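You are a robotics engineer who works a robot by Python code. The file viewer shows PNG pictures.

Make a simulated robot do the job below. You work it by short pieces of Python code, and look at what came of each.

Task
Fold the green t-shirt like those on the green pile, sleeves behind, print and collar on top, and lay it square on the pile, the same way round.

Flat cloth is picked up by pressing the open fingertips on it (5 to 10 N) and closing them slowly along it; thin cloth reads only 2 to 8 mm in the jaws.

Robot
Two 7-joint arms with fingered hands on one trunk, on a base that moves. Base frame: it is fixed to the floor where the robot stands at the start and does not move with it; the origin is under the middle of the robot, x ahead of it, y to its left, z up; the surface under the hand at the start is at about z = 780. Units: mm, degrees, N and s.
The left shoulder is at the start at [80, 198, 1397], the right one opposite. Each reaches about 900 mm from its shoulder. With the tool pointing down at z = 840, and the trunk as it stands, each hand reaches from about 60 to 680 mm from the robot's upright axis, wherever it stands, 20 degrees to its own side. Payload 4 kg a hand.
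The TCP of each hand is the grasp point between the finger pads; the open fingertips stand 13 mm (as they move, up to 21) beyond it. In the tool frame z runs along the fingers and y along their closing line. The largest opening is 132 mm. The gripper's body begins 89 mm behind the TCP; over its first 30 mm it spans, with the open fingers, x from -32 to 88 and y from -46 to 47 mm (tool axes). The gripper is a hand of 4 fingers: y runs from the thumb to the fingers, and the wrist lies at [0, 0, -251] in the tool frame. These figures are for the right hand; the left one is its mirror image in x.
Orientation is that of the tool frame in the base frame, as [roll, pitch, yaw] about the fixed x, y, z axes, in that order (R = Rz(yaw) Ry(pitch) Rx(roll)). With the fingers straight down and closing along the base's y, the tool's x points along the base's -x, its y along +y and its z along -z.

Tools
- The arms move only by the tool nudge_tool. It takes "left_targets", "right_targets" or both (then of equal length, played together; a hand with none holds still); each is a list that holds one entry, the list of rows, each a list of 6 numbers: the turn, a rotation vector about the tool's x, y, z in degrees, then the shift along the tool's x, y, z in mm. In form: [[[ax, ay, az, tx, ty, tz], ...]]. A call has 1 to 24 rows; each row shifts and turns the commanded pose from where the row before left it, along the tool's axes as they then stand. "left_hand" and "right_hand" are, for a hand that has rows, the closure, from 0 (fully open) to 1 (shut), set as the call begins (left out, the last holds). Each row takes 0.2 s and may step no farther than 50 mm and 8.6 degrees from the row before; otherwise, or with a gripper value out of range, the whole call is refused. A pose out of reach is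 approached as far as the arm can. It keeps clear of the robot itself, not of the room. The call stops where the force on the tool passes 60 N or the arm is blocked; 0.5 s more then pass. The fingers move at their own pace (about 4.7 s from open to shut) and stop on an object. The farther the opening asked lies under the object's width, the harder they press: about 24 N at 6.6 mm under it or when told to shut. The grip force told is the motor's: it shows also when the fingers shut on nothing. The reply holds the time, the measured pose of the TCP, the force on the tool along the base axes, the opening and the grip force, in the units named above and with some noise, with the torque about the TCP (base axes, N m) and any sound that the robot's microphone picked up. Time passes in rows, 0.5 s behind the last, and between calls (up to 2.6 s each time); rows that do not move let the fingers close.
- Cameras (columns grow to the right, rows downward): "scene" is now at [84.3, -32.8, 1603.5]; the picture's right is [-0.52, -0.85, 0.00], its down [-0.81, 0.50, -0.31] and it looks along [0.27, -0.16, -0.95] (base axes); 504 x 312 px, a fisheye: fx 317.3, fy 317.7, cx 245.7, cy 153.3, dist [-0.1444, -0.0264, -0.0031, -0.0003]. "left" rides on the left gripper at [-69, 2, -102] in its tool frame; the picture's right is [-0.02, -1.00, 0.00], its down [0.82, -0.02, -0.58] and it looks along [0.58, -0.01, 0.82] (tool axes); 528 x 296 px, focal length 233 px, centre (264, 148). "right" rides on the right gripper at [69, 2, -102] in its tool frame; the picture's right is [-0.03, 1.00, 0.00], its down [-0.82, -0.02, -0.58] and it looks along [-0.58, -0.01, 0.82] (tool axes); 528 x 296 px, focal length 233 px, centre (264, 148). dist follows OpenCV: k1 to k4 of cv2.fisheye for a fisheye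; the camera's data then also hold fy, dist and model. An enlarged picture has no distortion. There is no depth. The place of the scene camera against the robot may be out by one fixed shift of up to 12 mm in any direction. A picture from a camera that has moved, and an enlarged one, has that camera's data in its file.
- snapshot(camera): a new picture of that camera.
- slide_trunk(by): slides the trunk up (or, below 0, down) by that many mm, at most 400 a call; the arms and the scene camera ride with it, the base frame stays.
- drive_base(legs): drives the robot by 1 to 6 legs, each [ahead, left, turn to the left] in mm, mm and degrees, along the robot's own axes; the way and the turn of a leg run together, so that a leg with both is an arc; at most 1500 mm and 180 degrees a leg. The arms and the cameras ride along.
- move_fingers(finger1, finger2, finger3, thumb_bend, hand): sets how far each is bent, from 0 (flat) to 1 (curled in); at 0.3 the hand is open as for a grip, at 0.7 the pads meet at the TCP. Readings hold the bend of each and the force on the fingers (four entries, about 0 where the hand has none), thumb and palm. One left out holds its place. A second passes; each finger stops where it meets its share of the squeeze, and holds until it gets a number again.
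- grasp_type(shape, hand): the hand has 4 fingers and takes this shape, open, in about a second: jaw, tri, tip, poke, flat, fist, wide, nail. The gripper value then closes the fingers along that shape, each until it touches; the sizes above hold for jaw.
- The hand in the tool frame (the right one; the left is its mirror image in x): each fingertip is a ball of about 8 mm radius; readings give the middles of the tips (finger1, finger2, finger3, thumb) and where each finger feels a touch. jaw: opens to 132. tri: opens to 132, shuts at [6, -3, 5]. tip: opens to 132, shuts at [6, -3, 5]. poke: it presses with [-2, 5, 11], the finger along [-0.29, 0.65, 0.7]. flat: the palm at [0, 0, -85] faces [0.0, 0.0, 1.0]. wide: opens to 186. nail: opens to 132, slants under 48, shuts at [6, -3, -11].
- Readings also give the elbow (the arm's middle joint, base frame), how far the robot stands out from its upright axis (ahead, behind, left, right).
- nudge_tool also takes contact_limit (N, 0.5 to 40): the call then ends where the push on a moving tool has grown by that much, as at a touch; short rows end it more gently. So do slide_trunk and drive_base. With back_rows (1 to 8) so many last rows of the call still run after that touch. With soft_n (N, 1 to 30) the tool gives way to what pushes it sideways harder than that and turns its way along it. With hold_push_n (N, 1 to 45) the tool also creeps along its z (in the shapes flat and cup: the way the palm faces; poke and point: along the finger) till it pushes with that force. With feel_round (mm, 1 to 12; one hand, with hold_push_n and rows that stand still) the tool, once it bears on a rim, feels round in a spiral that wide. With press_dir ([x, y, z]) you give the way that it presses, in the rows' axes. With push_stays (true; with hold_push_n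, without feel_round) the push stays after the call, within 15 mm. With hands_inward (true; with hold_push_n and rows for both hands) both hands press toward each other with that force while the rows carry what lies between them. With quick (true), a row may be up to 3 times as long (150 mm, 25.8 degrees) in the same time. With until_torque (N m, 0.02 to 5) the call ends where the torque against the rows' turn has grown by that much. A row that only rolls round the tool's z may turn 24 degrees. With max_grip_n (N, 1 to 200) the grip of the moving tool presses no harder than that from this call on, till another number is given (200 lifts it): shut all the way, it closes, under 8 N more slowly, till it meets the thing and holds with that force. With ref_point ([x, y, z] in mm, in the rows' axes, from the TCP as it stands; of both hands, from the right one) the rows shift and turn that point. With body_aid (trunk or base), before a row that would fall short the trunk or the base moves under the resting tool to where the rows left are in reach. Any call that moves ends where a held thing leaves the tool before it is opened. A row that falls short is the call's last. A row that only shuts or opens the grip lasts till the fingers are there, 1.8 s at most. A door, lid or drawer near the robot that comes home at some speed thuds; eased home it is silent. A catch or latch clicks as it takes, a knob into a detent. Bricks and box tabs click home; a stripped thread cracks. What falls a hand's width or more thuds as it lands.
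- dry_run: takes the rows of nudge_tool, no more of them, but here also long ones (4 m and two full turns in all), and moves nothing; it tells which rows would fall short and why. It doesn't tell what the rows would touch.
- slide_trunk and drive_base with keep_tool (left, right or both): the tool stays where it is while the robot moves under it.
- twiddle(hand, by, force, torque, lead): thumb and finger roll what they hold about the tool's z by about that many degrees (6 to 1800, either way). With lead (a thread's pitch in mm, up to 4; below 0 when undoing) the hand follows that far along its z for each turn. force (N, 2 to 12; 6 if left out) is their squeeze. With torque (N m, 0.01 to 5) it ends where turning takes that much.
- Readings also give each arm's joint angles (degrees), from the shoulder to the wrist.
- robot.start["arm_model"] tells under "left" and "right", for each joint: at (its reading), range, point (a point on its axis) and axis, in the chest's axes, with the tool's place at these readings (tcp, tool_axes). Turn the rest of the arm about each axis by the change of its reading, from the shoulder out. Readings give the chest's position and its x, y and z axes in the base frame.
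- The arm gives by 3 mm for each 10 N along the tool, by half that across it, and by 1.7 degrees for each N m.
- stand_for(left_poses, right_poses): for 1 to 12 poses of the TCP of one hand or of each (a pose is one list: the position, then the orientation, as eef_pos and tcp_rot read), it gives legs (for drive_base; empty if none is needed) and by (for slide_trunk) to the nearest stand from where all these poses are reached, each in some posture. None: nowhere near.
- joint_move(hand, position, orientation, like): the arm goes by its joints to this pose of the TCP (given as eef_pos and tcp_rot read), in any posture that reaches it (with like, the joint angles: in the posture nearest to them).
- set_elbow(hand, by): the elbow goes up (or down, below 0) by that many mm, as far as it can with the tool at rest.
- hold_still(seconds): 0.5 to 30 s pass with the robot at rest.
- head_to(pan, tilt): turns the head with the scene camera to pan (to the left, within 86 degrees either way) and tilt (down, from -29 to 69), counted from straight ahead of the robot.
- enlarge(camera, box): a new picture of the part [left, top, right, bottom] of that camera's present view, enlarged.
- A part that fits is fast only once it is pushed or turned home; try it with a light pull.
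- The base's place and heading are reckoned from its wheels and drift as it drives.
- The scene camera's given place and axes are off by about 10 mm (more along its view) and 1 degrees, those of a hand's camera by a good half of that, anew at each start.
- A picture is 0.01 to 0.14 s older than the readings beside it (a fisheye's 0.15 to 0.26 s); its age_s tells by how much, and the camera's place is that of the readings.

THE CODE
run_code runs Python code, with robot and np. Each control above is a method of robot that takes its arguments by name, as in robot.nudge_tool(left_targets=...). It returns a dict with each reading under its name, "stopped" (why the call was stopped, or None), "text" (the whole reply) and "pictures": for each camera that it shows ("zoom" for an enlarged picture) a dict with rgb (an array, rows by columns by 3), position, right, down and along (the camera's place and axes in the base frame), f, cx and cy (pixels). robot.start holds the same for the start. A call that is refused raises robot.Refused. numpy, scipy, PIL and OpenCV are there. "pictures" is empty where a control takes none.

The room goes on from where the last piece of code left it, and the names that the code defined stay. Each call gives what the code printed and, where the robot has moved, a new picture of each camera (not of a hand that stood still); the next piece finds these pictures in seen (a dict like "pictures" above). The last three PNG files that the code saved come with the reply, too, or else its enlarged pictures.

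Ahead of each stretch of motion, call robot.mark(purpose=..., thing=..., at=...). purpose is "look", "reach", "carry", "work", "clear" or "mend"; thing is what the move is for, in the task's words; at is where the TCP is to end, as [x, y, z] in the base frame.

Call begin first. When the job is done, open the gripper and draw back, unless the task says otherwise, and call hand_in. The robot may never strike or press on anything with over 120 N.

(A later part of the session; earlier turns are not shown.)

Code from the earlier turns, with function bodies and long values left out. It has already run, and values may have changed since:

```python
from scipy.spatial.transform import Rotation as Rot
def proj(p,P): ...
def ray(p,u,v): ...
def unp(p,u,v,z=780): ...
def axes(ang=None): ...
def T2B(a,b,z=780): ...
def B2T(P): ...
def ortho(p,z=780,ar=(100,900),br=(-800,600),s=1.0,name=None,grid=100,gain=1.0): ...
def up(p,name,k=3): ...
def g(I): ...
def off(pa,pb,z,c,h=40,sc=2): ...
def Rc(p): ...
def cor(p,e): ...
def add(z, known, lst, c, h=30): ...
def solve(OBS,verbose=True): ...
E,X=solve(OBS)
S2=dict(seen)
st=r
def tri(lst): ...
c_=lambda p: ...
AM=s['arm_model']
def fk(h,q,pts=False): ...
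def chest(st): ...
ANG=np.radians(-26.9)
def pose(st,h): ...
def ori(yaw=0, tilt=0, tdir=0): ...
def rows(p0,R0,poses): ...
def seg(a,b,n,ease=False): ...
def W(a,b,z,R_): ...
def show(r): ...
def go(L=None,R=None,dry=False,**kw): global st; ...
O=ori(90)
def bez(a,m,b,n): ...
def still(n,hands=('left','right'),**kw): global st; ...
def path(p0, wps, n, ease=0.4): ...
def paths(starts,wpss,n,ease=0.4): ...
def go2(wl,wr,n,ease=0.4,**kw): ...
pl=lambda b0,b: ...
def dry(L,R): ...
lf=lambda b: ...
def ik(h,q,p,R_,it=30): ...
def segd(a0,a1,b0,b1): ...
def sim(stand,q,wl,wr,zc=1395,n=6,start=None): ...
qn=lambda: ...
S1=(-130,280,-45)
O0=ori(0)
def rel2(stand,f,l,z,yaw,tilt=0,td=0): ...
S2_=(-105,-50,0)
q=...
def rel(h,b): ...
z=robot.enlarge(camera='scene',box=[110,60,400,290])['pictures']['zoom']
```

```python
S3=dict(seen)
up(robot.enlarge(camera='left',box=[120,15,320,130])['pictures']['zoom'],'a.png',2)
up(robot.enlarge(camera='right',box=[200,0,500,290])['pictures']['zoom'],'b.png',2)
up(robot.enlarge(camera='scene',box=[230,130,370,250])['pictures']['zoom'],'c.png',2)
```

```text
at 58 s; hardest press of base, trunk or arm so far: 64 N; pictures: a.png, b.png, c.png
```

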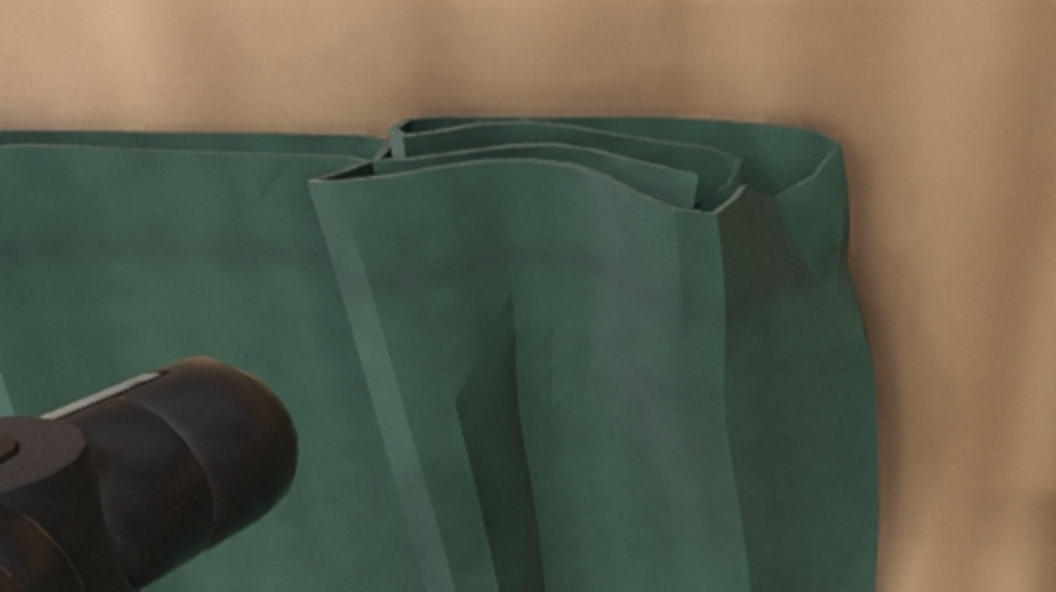

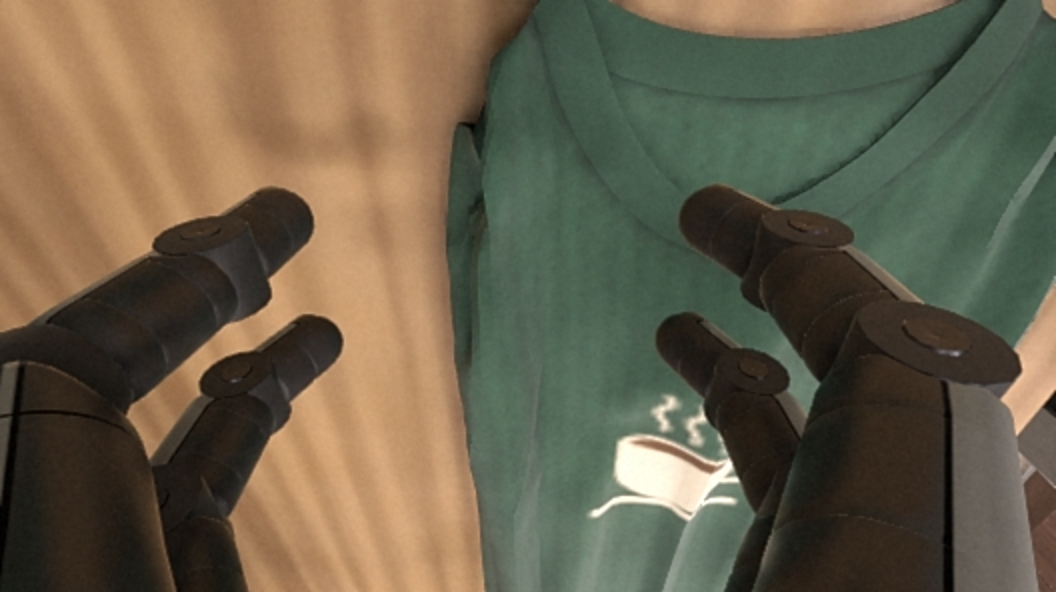

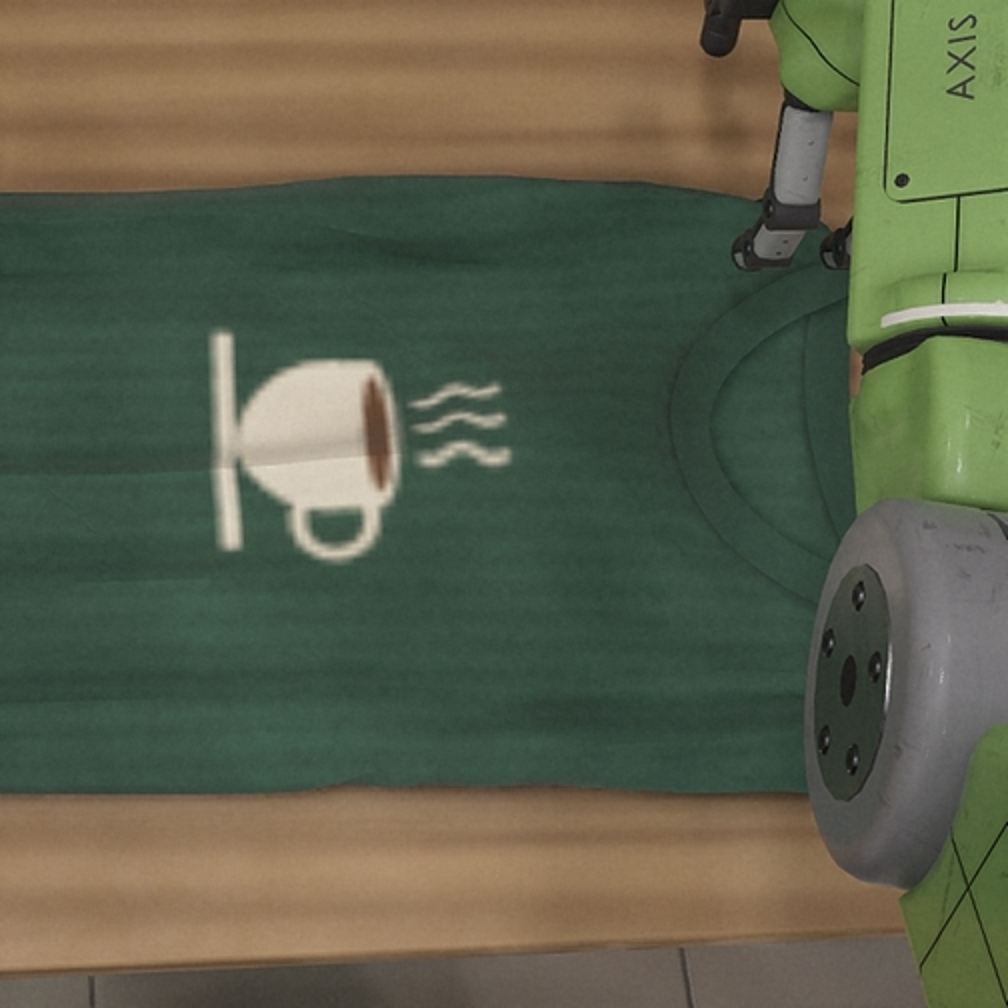

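```python
def stand_now():
    x,y,h=st['robot x, y, heading']; p=B2T(np.array([x,y,0.])); return (p[0],p[1],h-np.degrees(ANG))
def leg_to(S):
    s0=stand_now(); th=np.radians(S[2]-s0[2]); D=np.array([S[0]-s0[0],S[1]-s0[1]]); a=-np.radians(s0[2])-th/2
    v=np.array([[np.cos(a),-np.sin(a)],[np.sin(a),np.cos(a)]])@D/np.sinc(th/2/np.pi); return [round(float(v[0]),1),round(float(v[1]),1),round(float(np.degrees(th)),1)]
Sn=stand_now();print(Sn,leg_to(S1))
wl=[rel2(Sn,530,272,865,45)]; wr=[rel2(Sn,480,-60,890,65),rel2(Sn,385,118,865,45)]
wl=[(0.5*(pose(st,'left')[0]+wl[0][0]),ori(65))]+wl
sim(Sn,qn(),wl,wr)
t=dry(wl,wr);print(t)
if 'every row' in t:
    robot.mark(purpose='reach',thing='green t-shirt',at=T2B(242,92,865).round().tolist())
    r=go2(wl,wr,14)
    if not r['stopped']:
        r=robot.drive_base(legs=[leg_to(S1)]); st=r; show(r); print(stand_now())
        z=robot.enlarge(camera='scene',box=[100,30,420,290])['pictures']['zoom']
        ortho(c_(z),z=788,ar=(100,700),br=(-400,500),s=1.4,name='c.png',grid=50)
```

```text
(np.float64(-67.79156935227), np.float64(75.27352206955888), np.float64(0.0)) [-139.4, 169.7, -45.0]
L [12, 7, 34, 54, 140, 118, -77] 0 [466, 374, 1124] | R [-19, -2, 35, 69, 134, 129, -3] 0 [412, 15, 1141] | gap 339
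L [9, 5, 36, 54, 141, 117, -94] 0 [462, 347, 1116] | R [-46, 6, 25, 69, 137, 124, 48] 0 [317, 193, 1116] | gap 129
every row is in reach
t 62.1 stopped None
left [462.3 348.1 864.7] [179.7, 0.1, -162.0] F [-2.4, 0.0, -1.7] w 86.7 g 0.0 ff [0.0, 0.1, 0.0, 0.1, 0.0, 0.0] q [9.2, 3.2, 37.0, 55.6, 140.0, 117.8, -93.7]
right [317.9 194.1 866.5] [180.0, -0.2, -162.1] F [0.4, 0.3, 0.5] w 86.1 g 0.1 ff [0.1, 0.0, 0.0, 0.1, 0.1, 0.1] q [-46.0, 5.1, 24.9, 70.2, 136.2, 124.8, 47.2]
["left joints allow a turn about the tool's z of: [80.0, -270.0]", "right joints allow a turn about the tool's z of: [120.0, -230.0]", 'hardest press of base, trunk or arm so far: 64 N', 'stops so far: 2']
chest [ -65.   80. 1395.] [-26.4, 97.8, -26.9]
t 64.4 stopped None
left [439.7  97.7 864.7] [179.7, 0.2, 152.4] F [-1.1, 1.8, -0.1] w 86.7 g 0.1 ff [0.0, 0.1, 0.0, 0.0, 0.1, 0.0] q [8.9, 3.3, 36.9, 55.5, 139.9, 117.8, -93.5]
right [228.3  92.8 866.9] [180.0, -0.1, 152.4] F [0.8, 1.1, -0.1] w 86.1 g 0.0 ff [0.0, 0.1, 0.0, 0.0, 0.0, 0.1] q [-45.8, 4.8, 25.0, 70.4, 136.3, 124.9, 46.9]
['hardest press of base, trunk or arm so far: 64 N', 'stops so far: 2']
chest [-120.  288. 1395.] [23.2, 311.1, -72.8]
(np.float64(-120.06273538005465), np.float64(287.93469671621546), np.float64(-45.9))
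at 64 s; hardest press of base, trunk or arm so far: 64 N; pictures: scene, right, left, c.png
```

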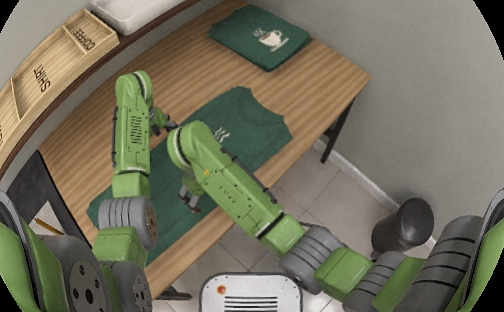

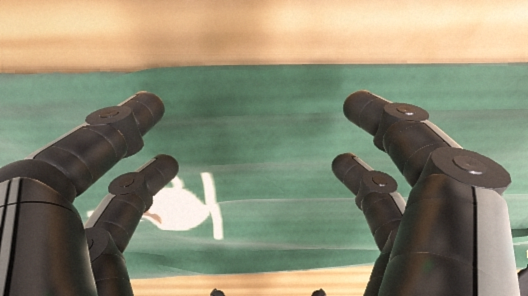

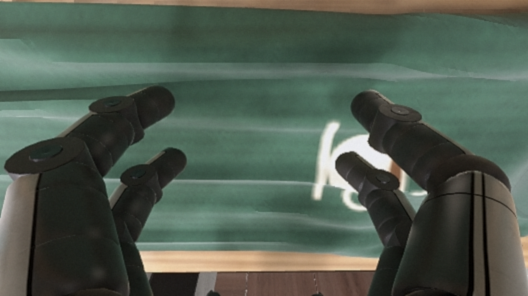

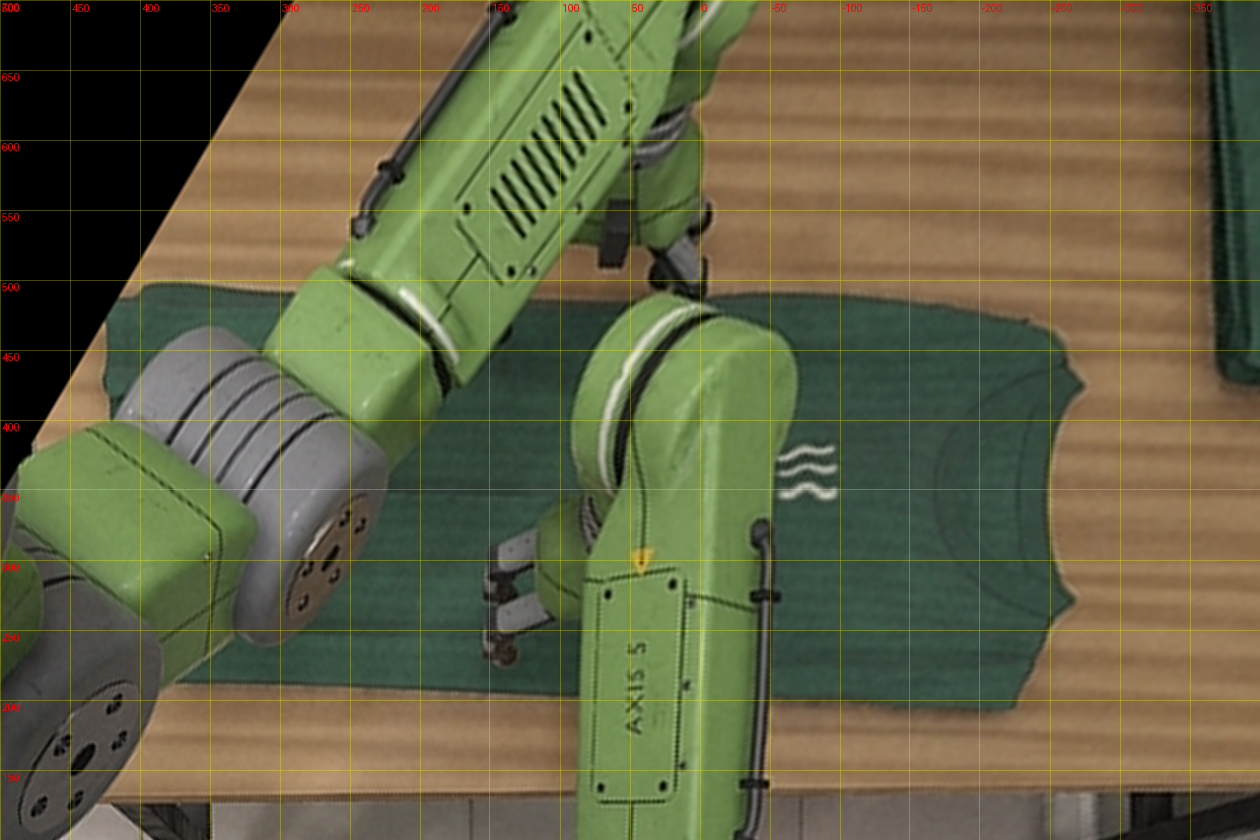

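```python
S4=dict(seen); Z4=z
Z4r=robot.enlarge(camera='scene',box=[190,0,450,270])['pictures']['zoom']; up(Z4r,'a.png',2)
ortho(cor(S4['left'],E['l']),z=790,ar=(150,550),br=(-100,300),s=2,name='b.png',grid=50)
ortho(cor(S4['right'],E['r']),z=788,ar=(150,550),br=(-100,300),s=2,name='c.png',grid=50);
```

```text
at 64 s; hardest press of base, trunk or arm so far: 64 N; pictures: a.png, b.png, c.png
```

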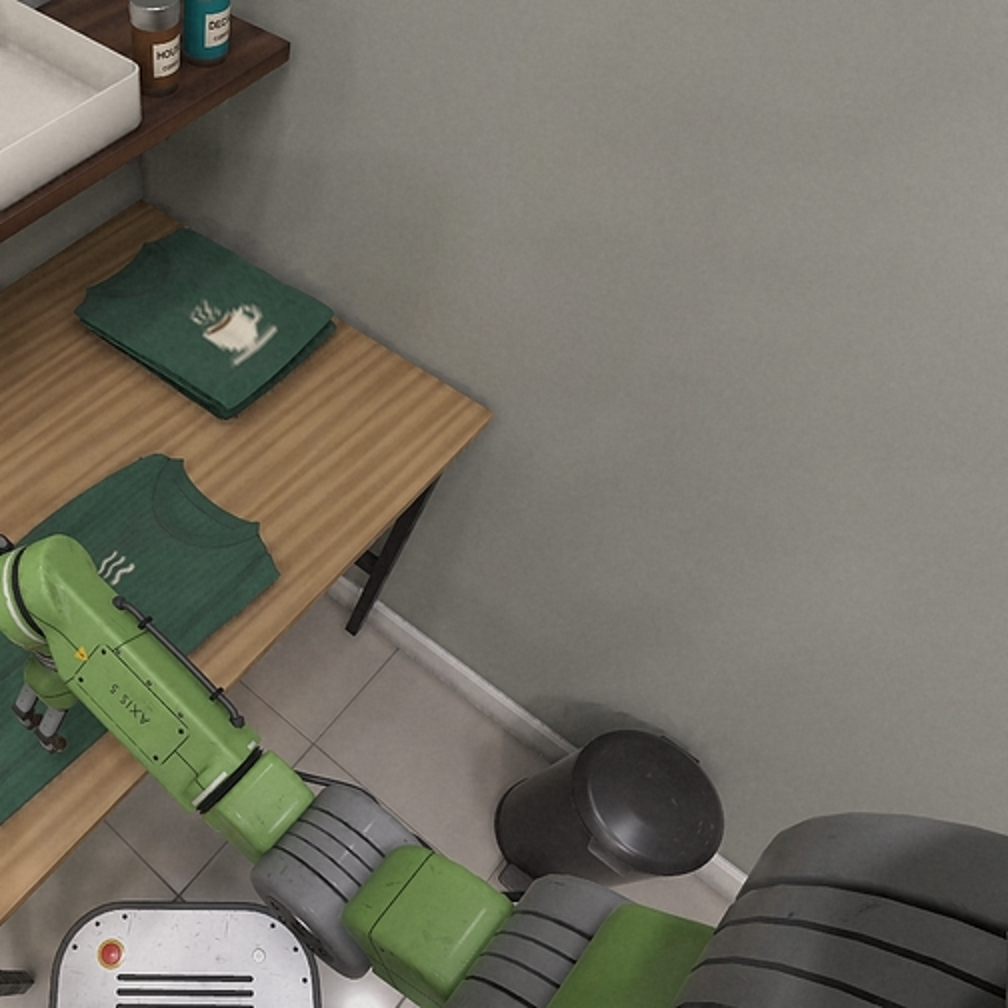

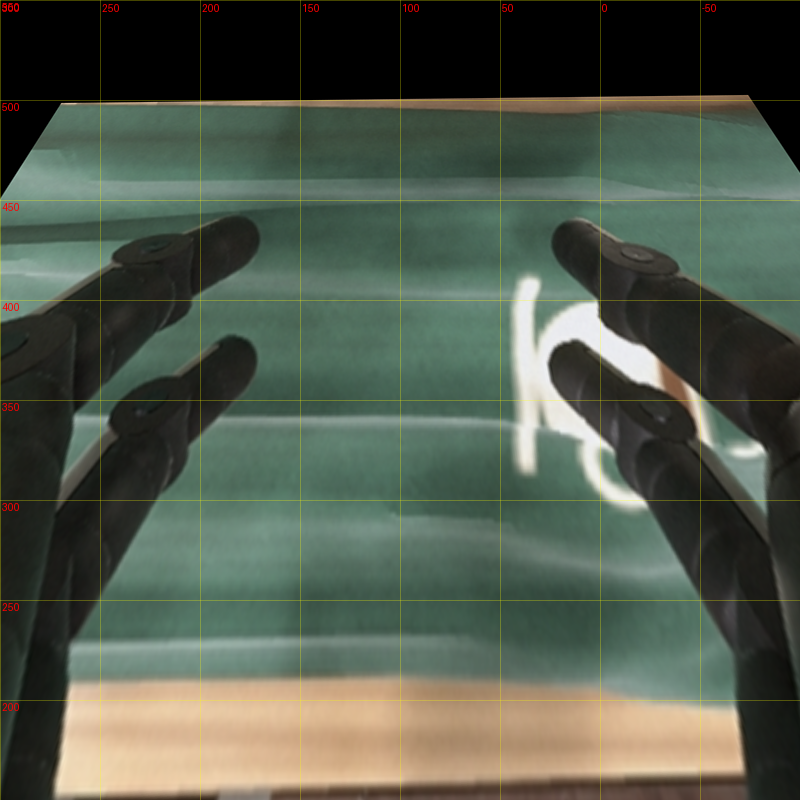

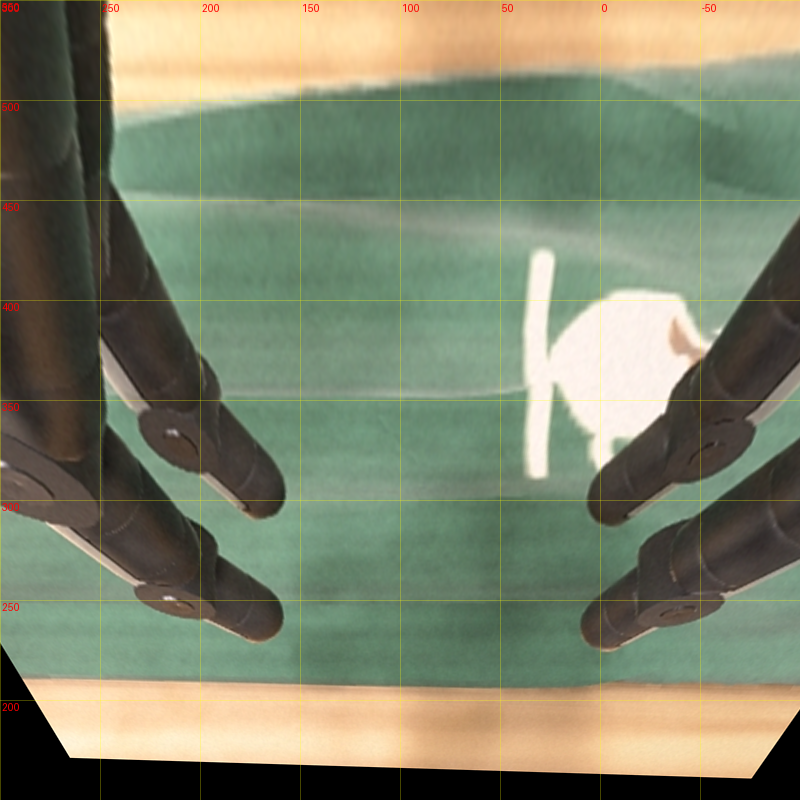

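```python
zc=c_(Z4r)
f=lambda u,v,z:B2T(unp(zc,u/2,v/2,z)).round()
print('table nr,fr,near',f(492,414,781),f(143,201,781),f(0,922,781))
print('leg',f(350,633,0),'skirting',f(400,648,0),f(545,750,0),f(730,897,0),'skirt top',f(570,745,80))
print('bin base',f(497,825,0),f(510,870,0),'lid',[f(648,800,z_) for z_ in (300,400,500)])
print('shelf corner top',[f(290,41,z_) for z_ in (1110,1130,1150)],'bottom',[f(289,58,z_) for z_ in (1085,1105,1125)])
print('pile',[f(u,v,815) for u,v in [(75,312),(226,411),(333,312),(186,228),(87,288),(145,243)]])
print('strip',[f(u,v,790) for u,v in [(280,575),(259,522),(182,459),(155,454)]])
Oa=ori(-1.3)
wl=[W(458,86.5,800,Oa),W(458,30,950,ori(-1.3,5,-70)),W(460,-45,1115,ori(-1.3,18,-70))]
wr=[W(241,91.5,800,Oa),W(239,35,950,ori(-1.3,5,-45)),W(240,-40,1115,ori(-1.3,18,-45))]
sim(stand_now(),qn(),wl,wr);print(dry(wl,wr))
```

```text
table nr,fr,near [ 145. -669.  781.] [ 900. -663.  781.] [131. 317. 781.]
leg [ 181. -630.    0.] skirting [  67. -683.    0.] [-324. -704.    0.] [-767. -696.    0.] skirt top [-343. -707.   80.]
bin base [-338. -484.   -0.] [-409. -422.    0.] lid [array([-456., -583.,  300.]), array([-425., -523.,  400.]), array([-394., -462.,  500.])]
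shelf corner top [array([ 635., -703., 1110.]), array([ 609., -668., 1130.]), array([ 583., -633., 1150.])] bottom [array([ 640., -712., 1085.]), array([ 615., -678., 1105.]), array([ 590., -644., 1125.])]
pile [array([ 741., -353.,  815.]), array([ 424., -367.,  815.]), array([ 440., -640.,  815.]), array([ 755., -627.,  815.]), array([ 768., -405.,  815.]), array([ 779., -550.,  815.])]
strip [array([ 192., -222.,  790.]), array([ 268., -267.,  790.]), array([ 423., -272.,  790.]), array([ 458., -251.,  790.])]
L [9, 15, 23, 45, 149, 100, -86] 0 [458, 87, 1051] | R [-45, 12, 14, 61, 146, 107, 57] 0 [241, 91, 1052] | gap 132
L [5, 11, 41, 53, 138, 125, -94] 0 [451, 51, 1200] | R [-40, 2, 37, 74, 124, 139, 31] 0 [223, 50, 1200] | gap 148
L [2, 18, 52, 54, 136, 138, -96] 0 [433, 28, 1354] | R [-34, -6, 67, 70, 102, 157, 6] 0 [185, 15, 1354] | gap 182
every row is in reach
at 64 s; hardest press of base, trunk or arm so far: 64 N; pictures: scene
```

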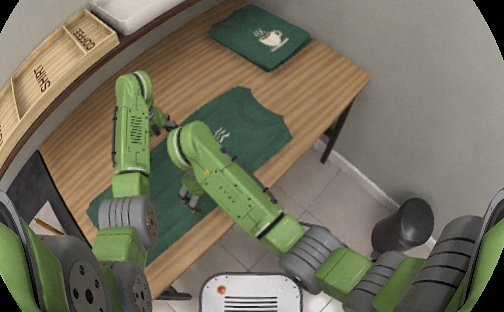

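```python
robot.mark(purpose='reach',thing='green t-shirt',at=T2B(458,87,800).round().tolist())
r=go2([W(456,87,830,Oa),W(457,86.5,806,Oa)],[W(240,91.5,830,Oa),W(241,91.5,804,Oa)],6,ease=0.8)
robot.mark(purpose='work',thing='green t-shirt',at=T2B(458,87,797).round().tolist())
r=still(7,hold_push_n=8)
```

```text
t 66.1 stopped None
left [458.   85.9 805.6] [179.9, 0.0, 152.0] F [0.9, 0.9, -0.8] w 86.4 g 0.1 ff [0.0, 0.0, 0.0, 0.1, 0.1, 0.1] q [9.4, 13.9, 24.3, 46.6, 148.1, 102.1, -86.5]
right [242.   90.4 803.7] [179.9, 0.0, 151.9] F [0.3, 1.1, 0.3] w 86.1 g 0.0 ff [0.0, 0.0, 0.0, 0.0, 0.0, 0.1] q [-45.7, 12.1, 14.9, 62.1, 145.5, 107.9, 56.6]
["left joints allow a turn about the tool's z of: [90.0, -260.0]", "right joints allow a turn about the tool's z of: [110.0, -230.0]", 'hardest press of base, trunk or arm so far: 64 N', 'stops so far: 2']
chest [-119.  285. 1395.] [23.0, 310.9, -72.8]
t 68.2 stopped None
left [457.7  85.5 797.1] [-180.0, 0.2, 152.0] F [-1.5, 3.8, 8.5] w 85.8 g 0.0 ff [0.0, 0.1, 0.0, 0.1, 0.0, 0.0] q [9.4, 15.6, 22.2, 45.0, 149.3, 99.3, -85.2]
right [241.8  91.3 796.7] [179.9, 0.5, 151.8] F [-0.9, 0.3, 8.6] w 87.3 g 0.1 ff [0.0, 0.1, 0.0, 0.1, 0.1, 0.0] q [-45.7, 12.9, 13.6, 61.0, 146.8, 105.3, 57.9]
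["left joints allow a turn about the tool's z of: [90.0, -260.0]", "right joints allow a turn about the tool's z of: [110.0, -230.0]", 'hardest press of base, trunk or arm so far: 64 N', 'stops so far: 2']
chest [-123.  287. 1395.] [23.0, 310.9, -72.8]
at 69 s; hardest press of base, trunk or arm so far: 64 N; pictures: scene, right, left
```

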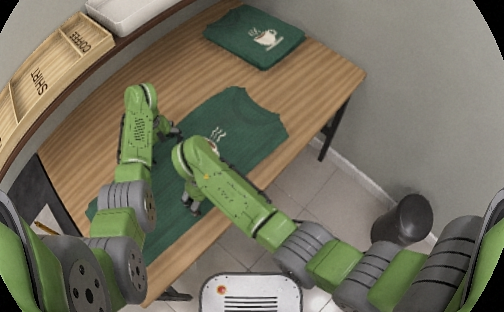

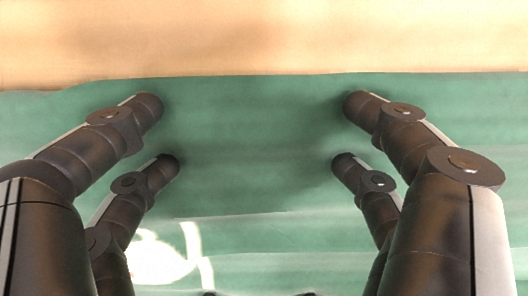

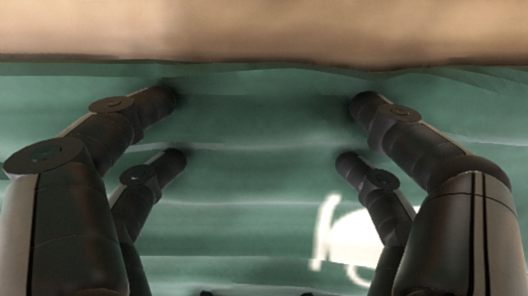

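```python
t0=st['time_s']
r=robot.nudge_tool(left_targets=[[[0,0,0,-0.5,0,0]]*6],right_targets=[[[0,0,0,0.5,0,0]]*6],left_hand=1,right_hand=1,hold_push_n=8); st=r; show(r); print('dt',r['time_s']-t0, r['head pan, tilt'])
if max(r['left_gripper_width'],r['right_gripper_width'])>12 or min(r['left_grasp_force'],r['right_grasp_force'])<15:
    r=still(3,hold_push_n=8,left_hand=1,right_hand=1)
print(r['left_fingertips'],r['right_fingertips'])
up(robot.enlarge(camera='left',box=[170,30,370,170])['pictures']['zoom'],'a.png',2)
up(robot.enlarge(camera='right',box=[170,30,370,170])['pictures']['zoom'],'b.png',2)
```

```text
t 75.6 stopped None
left [460.8  84.8 796.8] [-180.0, 0.1, 152.0] F [-2.1, 4.3, 7.8] w 12.3 g 23.9 ff [0.0, 0.0, 0.1, 0.0, 0.0, 0.0] q [9.6, 16.4, 21.7, 44.3, 149.6, 98.9, -85.2]
right [240.6  91.3 796.1] [179.9, 0.5, 152.0] F [2.0, -0.2, 6.7] w 2.7 g 24.2 ff [0.1, 0.0, 0.0, 0.0, 0.1, 0.0] q [-45.7, 12.5, 13.8, 61.3, 146.8, 105.4, 57.8]
["left joints allow a turn about the tool's z of: [90.0, -260.0]", "right joints allow a turn about the tool's z of: [110.0, -230.0]", 'hardest press of base, trunk or arm so far: 64 N', 'stops so far: 2']
chest [-122.  286. 1395.] [23.0, 310.9, -72.8]
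dt 7.3999999999999915 [0.0, 62.1]
t 76.8 stopped None
left [460.8  84.8 796.7] [-180.0, 0.2, 152.0] F [-2.6, 4.5, 9.5] w 12.3 g 24.5 ff [0.1, 0.0, 0.0, 0.0, 0.1, 0.0] q [9.6, 16.5, 21.6, 44.3, 149.7, 98.8, -85.2]
right [240.7  91.3 796. ] [179.9, 0.5, 152.0] F [1.6, 1.0, 8.1] w 2.7 g 24.1 ff [0.1, 0.0, 0.0, 0.0, 0.1, 0.1] q [-45.7, 12.6, 13.7, 61.2, 146.9, 105.3, 57.8]
["left joints allow a turn about the tool's z of: [90.0, -260.0]", "right joints allow a turn about the tool's z of: [110.0, -230.0]", 'hardest press of base, trunk or arm so far: 64 N', 'stops so far: 2']
chest [-122.  287. 1395.] [23.0, 310.8, -72.8]
[[-18.0, 11.3, 4.8], [17.8, 11.3, 3.8], [18.0, -9.7, 3.8], [-17.6, -11.3, 3.8]] [[17.9, 10.5, 6.9], [-18.5, 6.9, 3.5], [-17.8, -16.0, 3.7], [17.6, -6.9, 5.6]]
at 77 s; hardest press of base, trunk or arm so far: 64 N; pictures: scene, right, left, a.png, b.png
```

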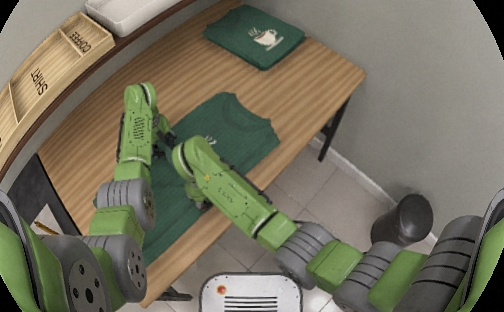

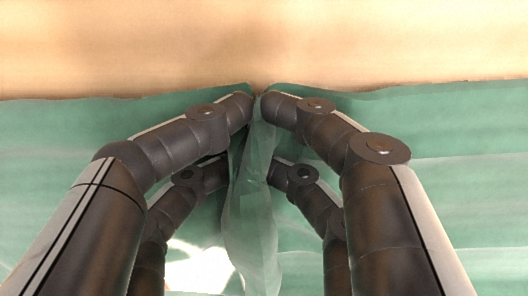

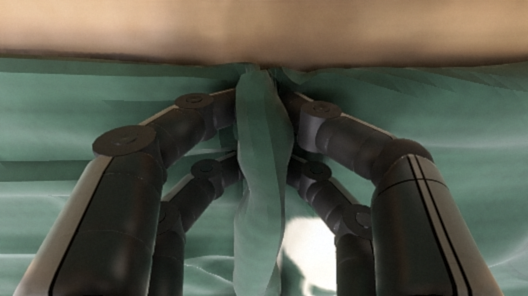

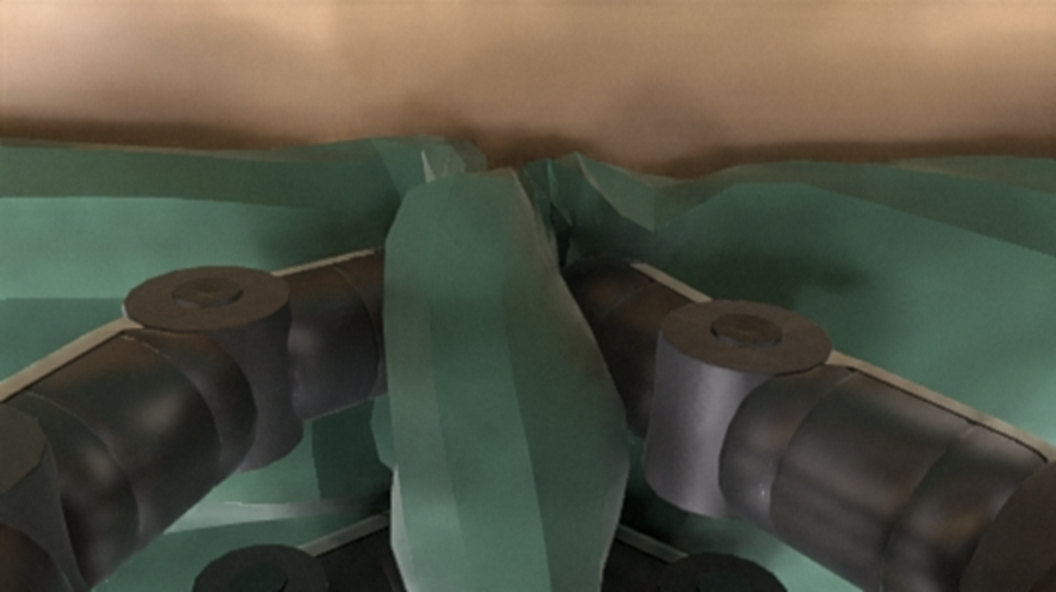

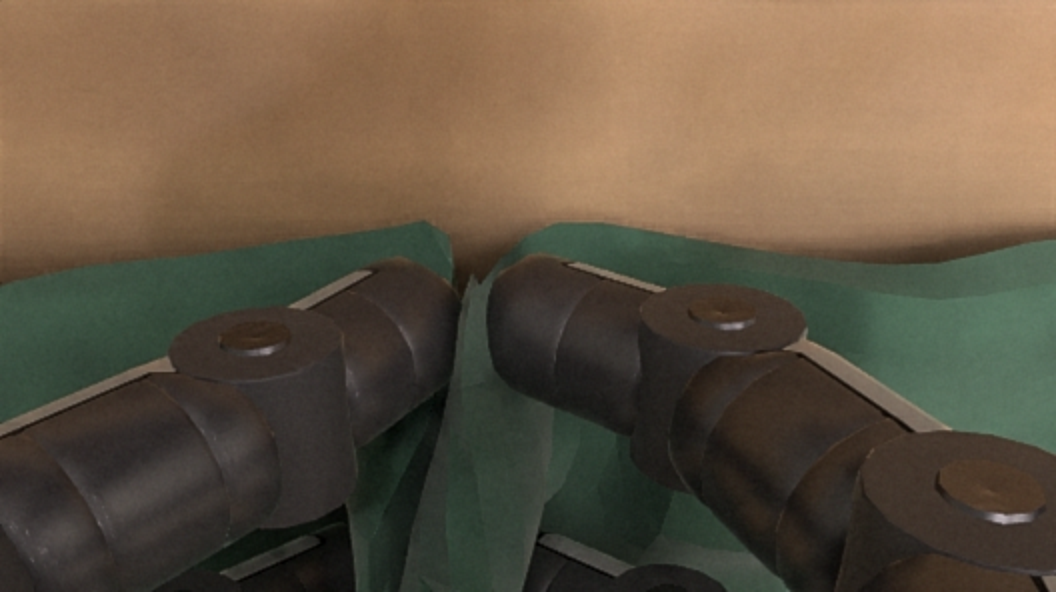

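```python
robot.mark(purpose='work',thing='green t-shirt',at=T2B(460,-45,1115).round().tolist())
wl=[W(461,72,840,Oa),W(460,25,950,ori(-1.3,5,-70)),W(460,-47,1115,ori(-1.3,16,-70))]
wr=[W(240,78,840,Oa),W(239,31,950,ori(-1.3,5,-50)),W(239,-41,1115,ori(-1.3,16,-50))]
r=go2(wl,wr,18,ease=0.6)
z=robot.enlarge(camera='scene',box=[80,0,330,220])['pictures']['zoom']; up(z,'a.png',2)
```

```text
t 80.9 stopped None
left [ 460.1  -46.6 1109. ] [-165.0, 5.4, 152.2] F [0.4, 2.0, -2.8] w 11.7 g 24.7 ff [0.0, 0.0, 0.0, 0.1, 0.0, 0.0] q [2.0, 19.6, 49.5, 54.5, 133.5, 140.4, -98.6]
right [ 239.3  -41.8 1109.7] [-168.0, 9.8, 152.8] F [0.7, 0.7, -0.2] w 2.7 g 23.4 ff [0.0, 0.1, 0.0, 0.0, 0.0, 0.0] q [-34.7, -6.1, 70.6, 63.9, 101.3, 156.6, 6.8]
["left joints allow a turn about the tool's z of: [80.0, -290.0]", "right joints allow a turn about the tool's z of: [170.0, -190.0]", 'hardest press of base, trunk or arm so far: 64 N', 'stops so far: 2']
chest [-120.  285. 1398.] [23.0, 310.9, -72.8]
at 82 s; hardest press of base, trunk or arm so far: 64 N; pictures: scene, right, left, a.png
```

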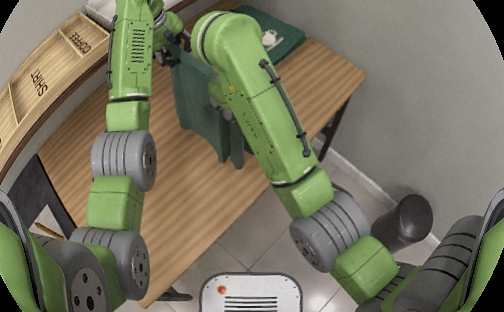

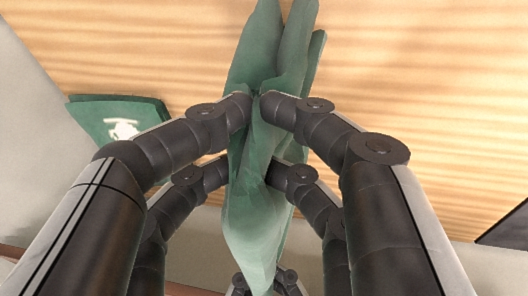

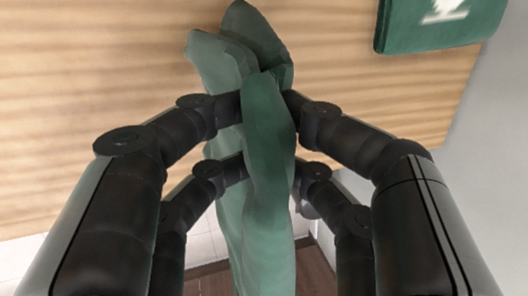

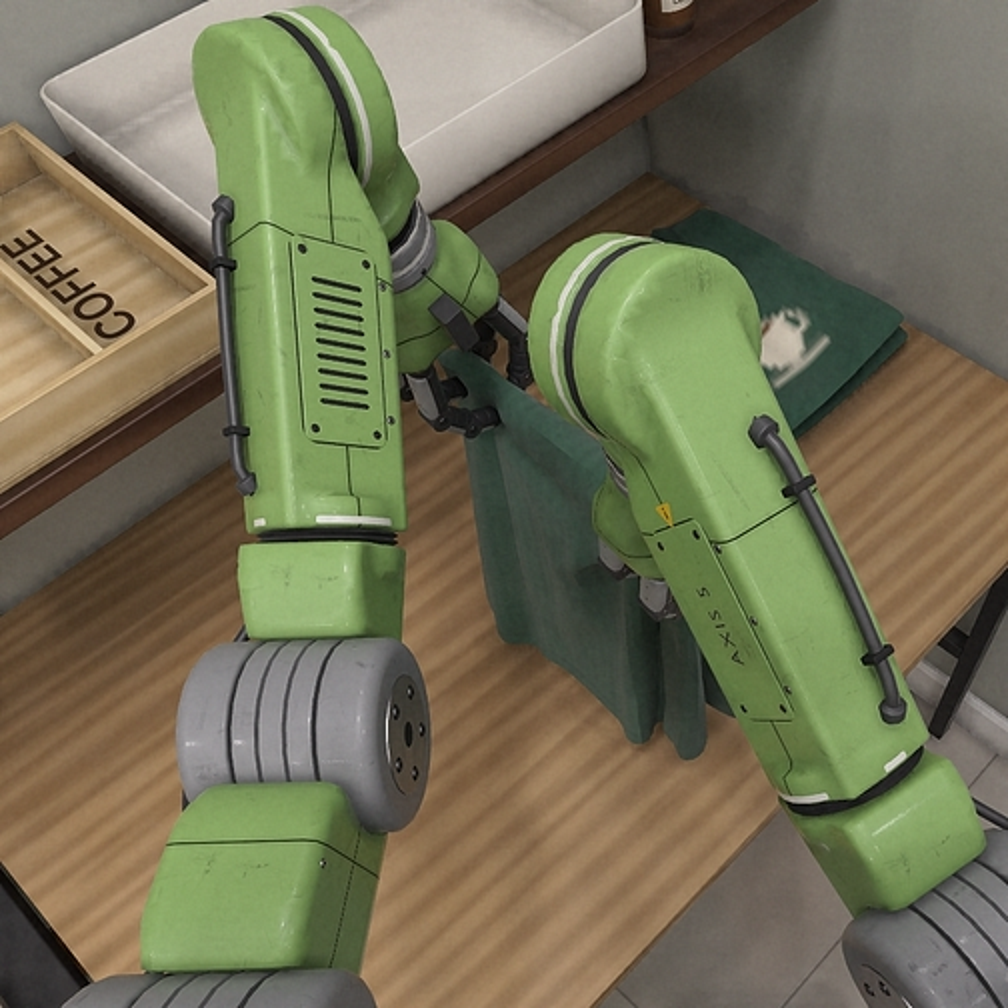

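```python
Sn=stand_now()
def pair(S,f,l,z,phi,half,tilt,td=0,yawoff=0):
    c,s_=np.cos(np.radians(phi)),np.sin(np.radians(phi))
    return rel2(S,f+half*c,l+half*s_,z,phi+yawoff,tilt,td),rel2(S,f-half*c,l-half*s_,z,phi+yawoff,tilt,td)
ws=[pair(Sn,590,70,1124,60,110.6,19,-8),pair(Sn,612,33,1128,76,110.6,22,-3),pair(Sn,628,0,1128,90,110.6,24)]
wl=[w[0] for w in ws];wr=[w[1] for w in ws]
sim(Sn,qn(),wl,wr);t=dry(wl,wr);print(t)
S2_=(-105,-95,0); print(leg_to(S2_))
if 'every row' in t:
    robot.mark(purpose='work',thing='green t-shirt',at=T2B(523,15,1128).round().tolist())
    r=go2(wl,wr,14,ease=0.8)
    if not r['stopped']:
        r=robot.drive_base(legs=[leg_to(S2_)]); st=r; show(r); print(stand_now())
        z=robot.enlarge(camera='scene',box=[90,20,440,290])['pictures']['zoom']; up(z,'a.png',2)
        ortho(c_(z),z=781,ar=(50,950),br=(-750,500),s=1,name='c.png',grid=50)
```

```text
L [-3, 19, 48, 60, 128, 139, -80] 0 [400, 6, 1362] | R [-26, -4, 71, 62, 108, 148, -10] 0 [185, -48, 1362] | gap 198
L [-7, 16, 47, 67, 125, 139, -61] 0 [363, -2, 1361] | R [-17, 1, 67, 61, 120, 138, -25] 0 [172, -113, 1361] | gap 219
L [-11, 15, 45, 72, 122, 139, -45] 0 [325, -13, 1358] | R [-11, 7, 63, 57, 129, 129, -38] 0 [166, -167, 1358] | gap 221
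every row is in reach
[167.6, -355.9, 45.9]
t 86.7 stopped None
left [ 396.7  -86.5 1128.2] [-156.2, 0.1, -162.6] F [-1.6, 0.7, -2.6] w 11.7 g 24.1 ff [0.0, 0.0, 0.1, 0.0, 0.0, 0.0] q [-10.9, 14.1, 44.1, 74.1, 121.6, 139.6, -45.1]
right [ 236.3 -239.8 1129.4] [-155.6, 0.0, -163.1] F [1.4, 0.8, -1.2] w 2.7 g 24.0 ff [0.0, 0.0, 0.0, 0.0, 0.1, 0.0] q [-11.4, 4.1, 65.3, 57.0, 129.3, 127.9, -36.0]
["left joints allow a turn about the tool's z of: [140.0, -230.0]", "right joints allow a turn about the tool's z of: [230.0, -140.0]", 'hardest press of base, trunk or arm so far: 64 N', 'stops so far: 2']
chest [-120.  284. 1401.] [23.0, 310.8, -72.8]
t 90.2 stopped None
left [ 524.2   36.2 1127.9] [-156.2, 0.1, -114.3] F [0.0, -0.8, -3.8] w 11.4 g 24.3 ff [0.0, 0.0, 0.0, 0.0, 0.1, 0.0] q [-10.9, 14.1, 44.1, 74.1, 121.6, 139.6, -45.1]
right [ 532.2 -185.1 1128.4] [-155.7, 0.1, -114.4] F [-0.5, 0.2, -1.0] w 2.4 g 24.5 ff [0.1, 0.1, 0.0, 0.0, 0.0, 0.0] q [-11.3, 4.2, 65.2, 56.9, 129.6, 127.9, -36.3]
['hardest press of base, trunk or arm so far: 64 N', 'stops so far: 2']
chest [ -96. -103. 1401.] [-138.1, -46.0, -24.4]
(np.float64(-102.34524221013805), np.float64(-103.50391971779703), np.float64(2.5))
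at 91 s; hardest press of base, trunk or arm so far: 64 N; pictures: scene, right, left, a.png, c.png
```

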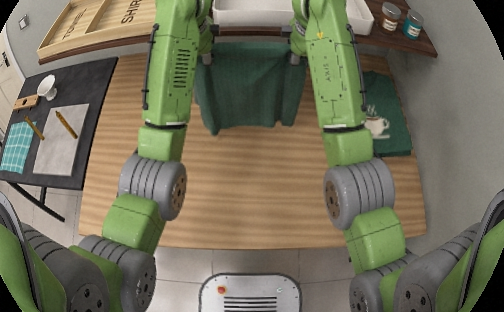

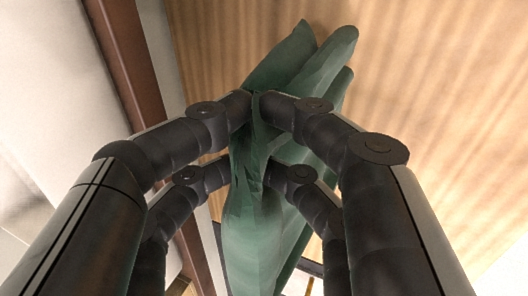

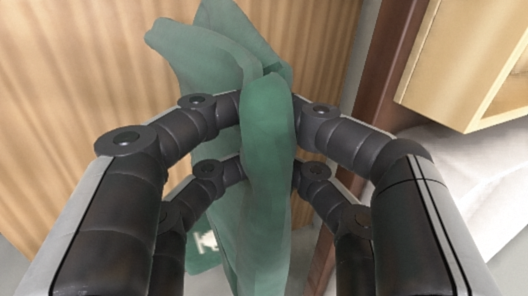

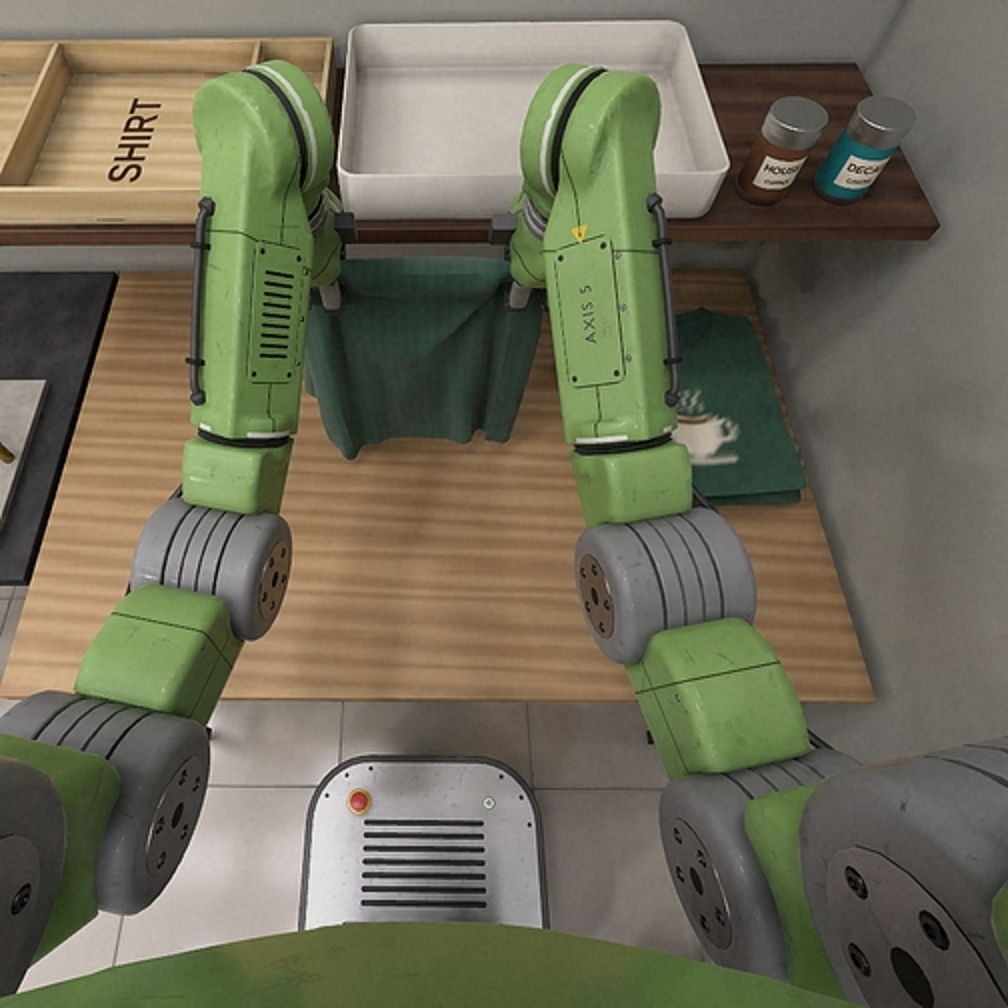

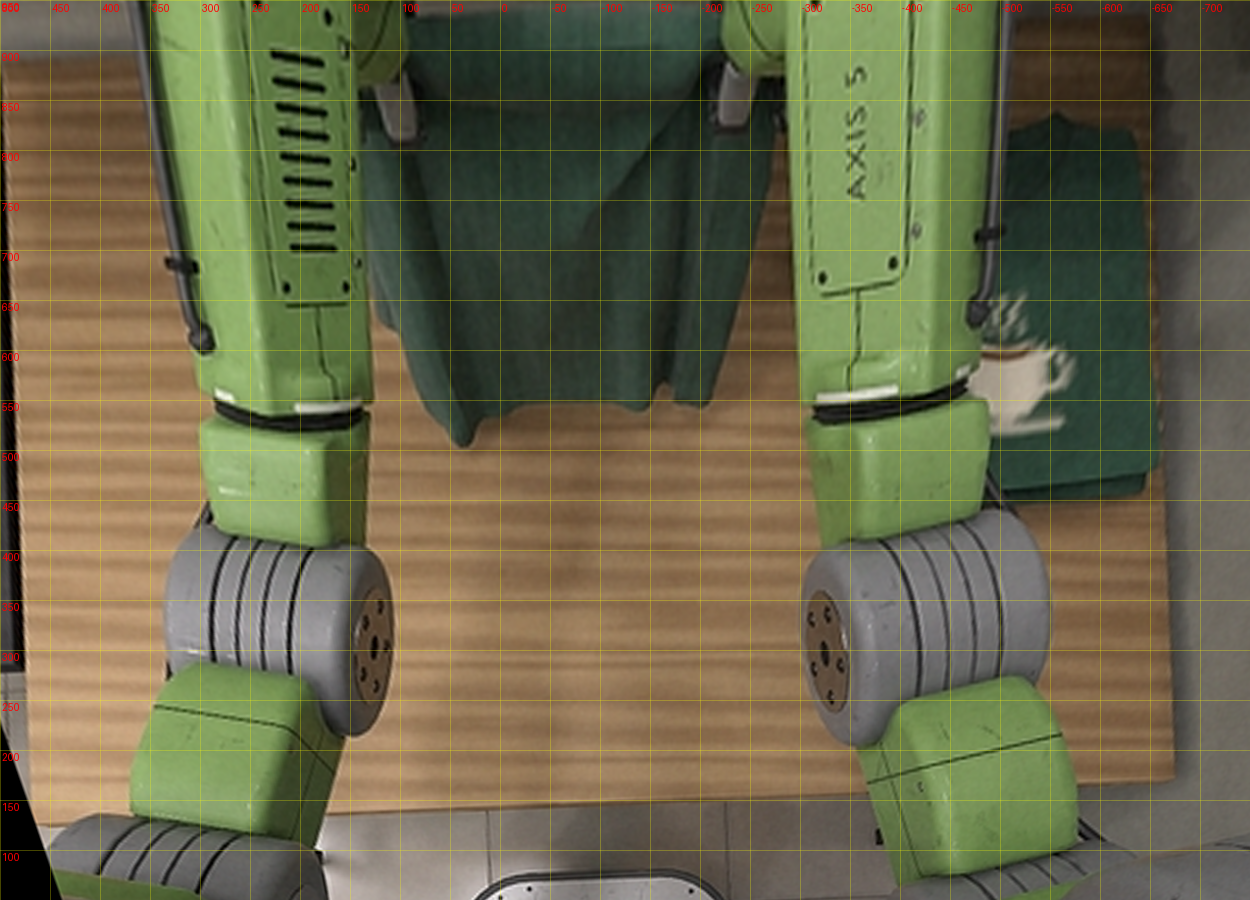

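```python
ANG=np.radians(-24.6); print(stand_now()); show(st)
S5=dict(seen); Z5=z
z=robot.enlarge(camera='scene',box=[185,30,320,150])['pictures']['zoom']; up(z,'a.png',2)
up(robot.enlarge(camera='left',box=[120,0,360,200])['pictures']['zoom'],'b.png',2)
up(robot.enlarge(camera='right',box=[180,0,400,200])['pictures']['zoom'],'c.png',2)
```

```text
(np.float64(-106.4165902154217), np.float64(-99.31323842732655), np.float64(0.20000000000000284))
t 90.2 stopped None
left [ 525.3   15.1 1127.9] [-156.2, 0.1, -114.3] F [0.0, -0.8, -3.8] w 11.4 g 24.3 ff [0.0, 0.0, 0.0, 0.0, 0.1, 0.0] q [-10.9, 14.1, 44.1, 74.1, 121.6, 139.6, -45.1]
right [ 524.4 -206.3 1128.4] [-155.7, 0.1, -114.4] F [-0.5, 0.2, -1.0] w 2.4 g 24.5 ff [0.1, 0.1, 0.0, 0.0, 0.0, 0.0] q [-11.3, 4.2, 65.2, 56.9, 129.6, 127.9, -36.3]
['hardest press of base, trunk or arm so far: 64 N', 'stops so far: 2']
chest [-100.  -99. 1401.] [-138.1, -46.0, -24.4]
at 92 s; hardest press of base, trunk or arm so far: 64 N; pictures: a.png, b.png, c.png
```

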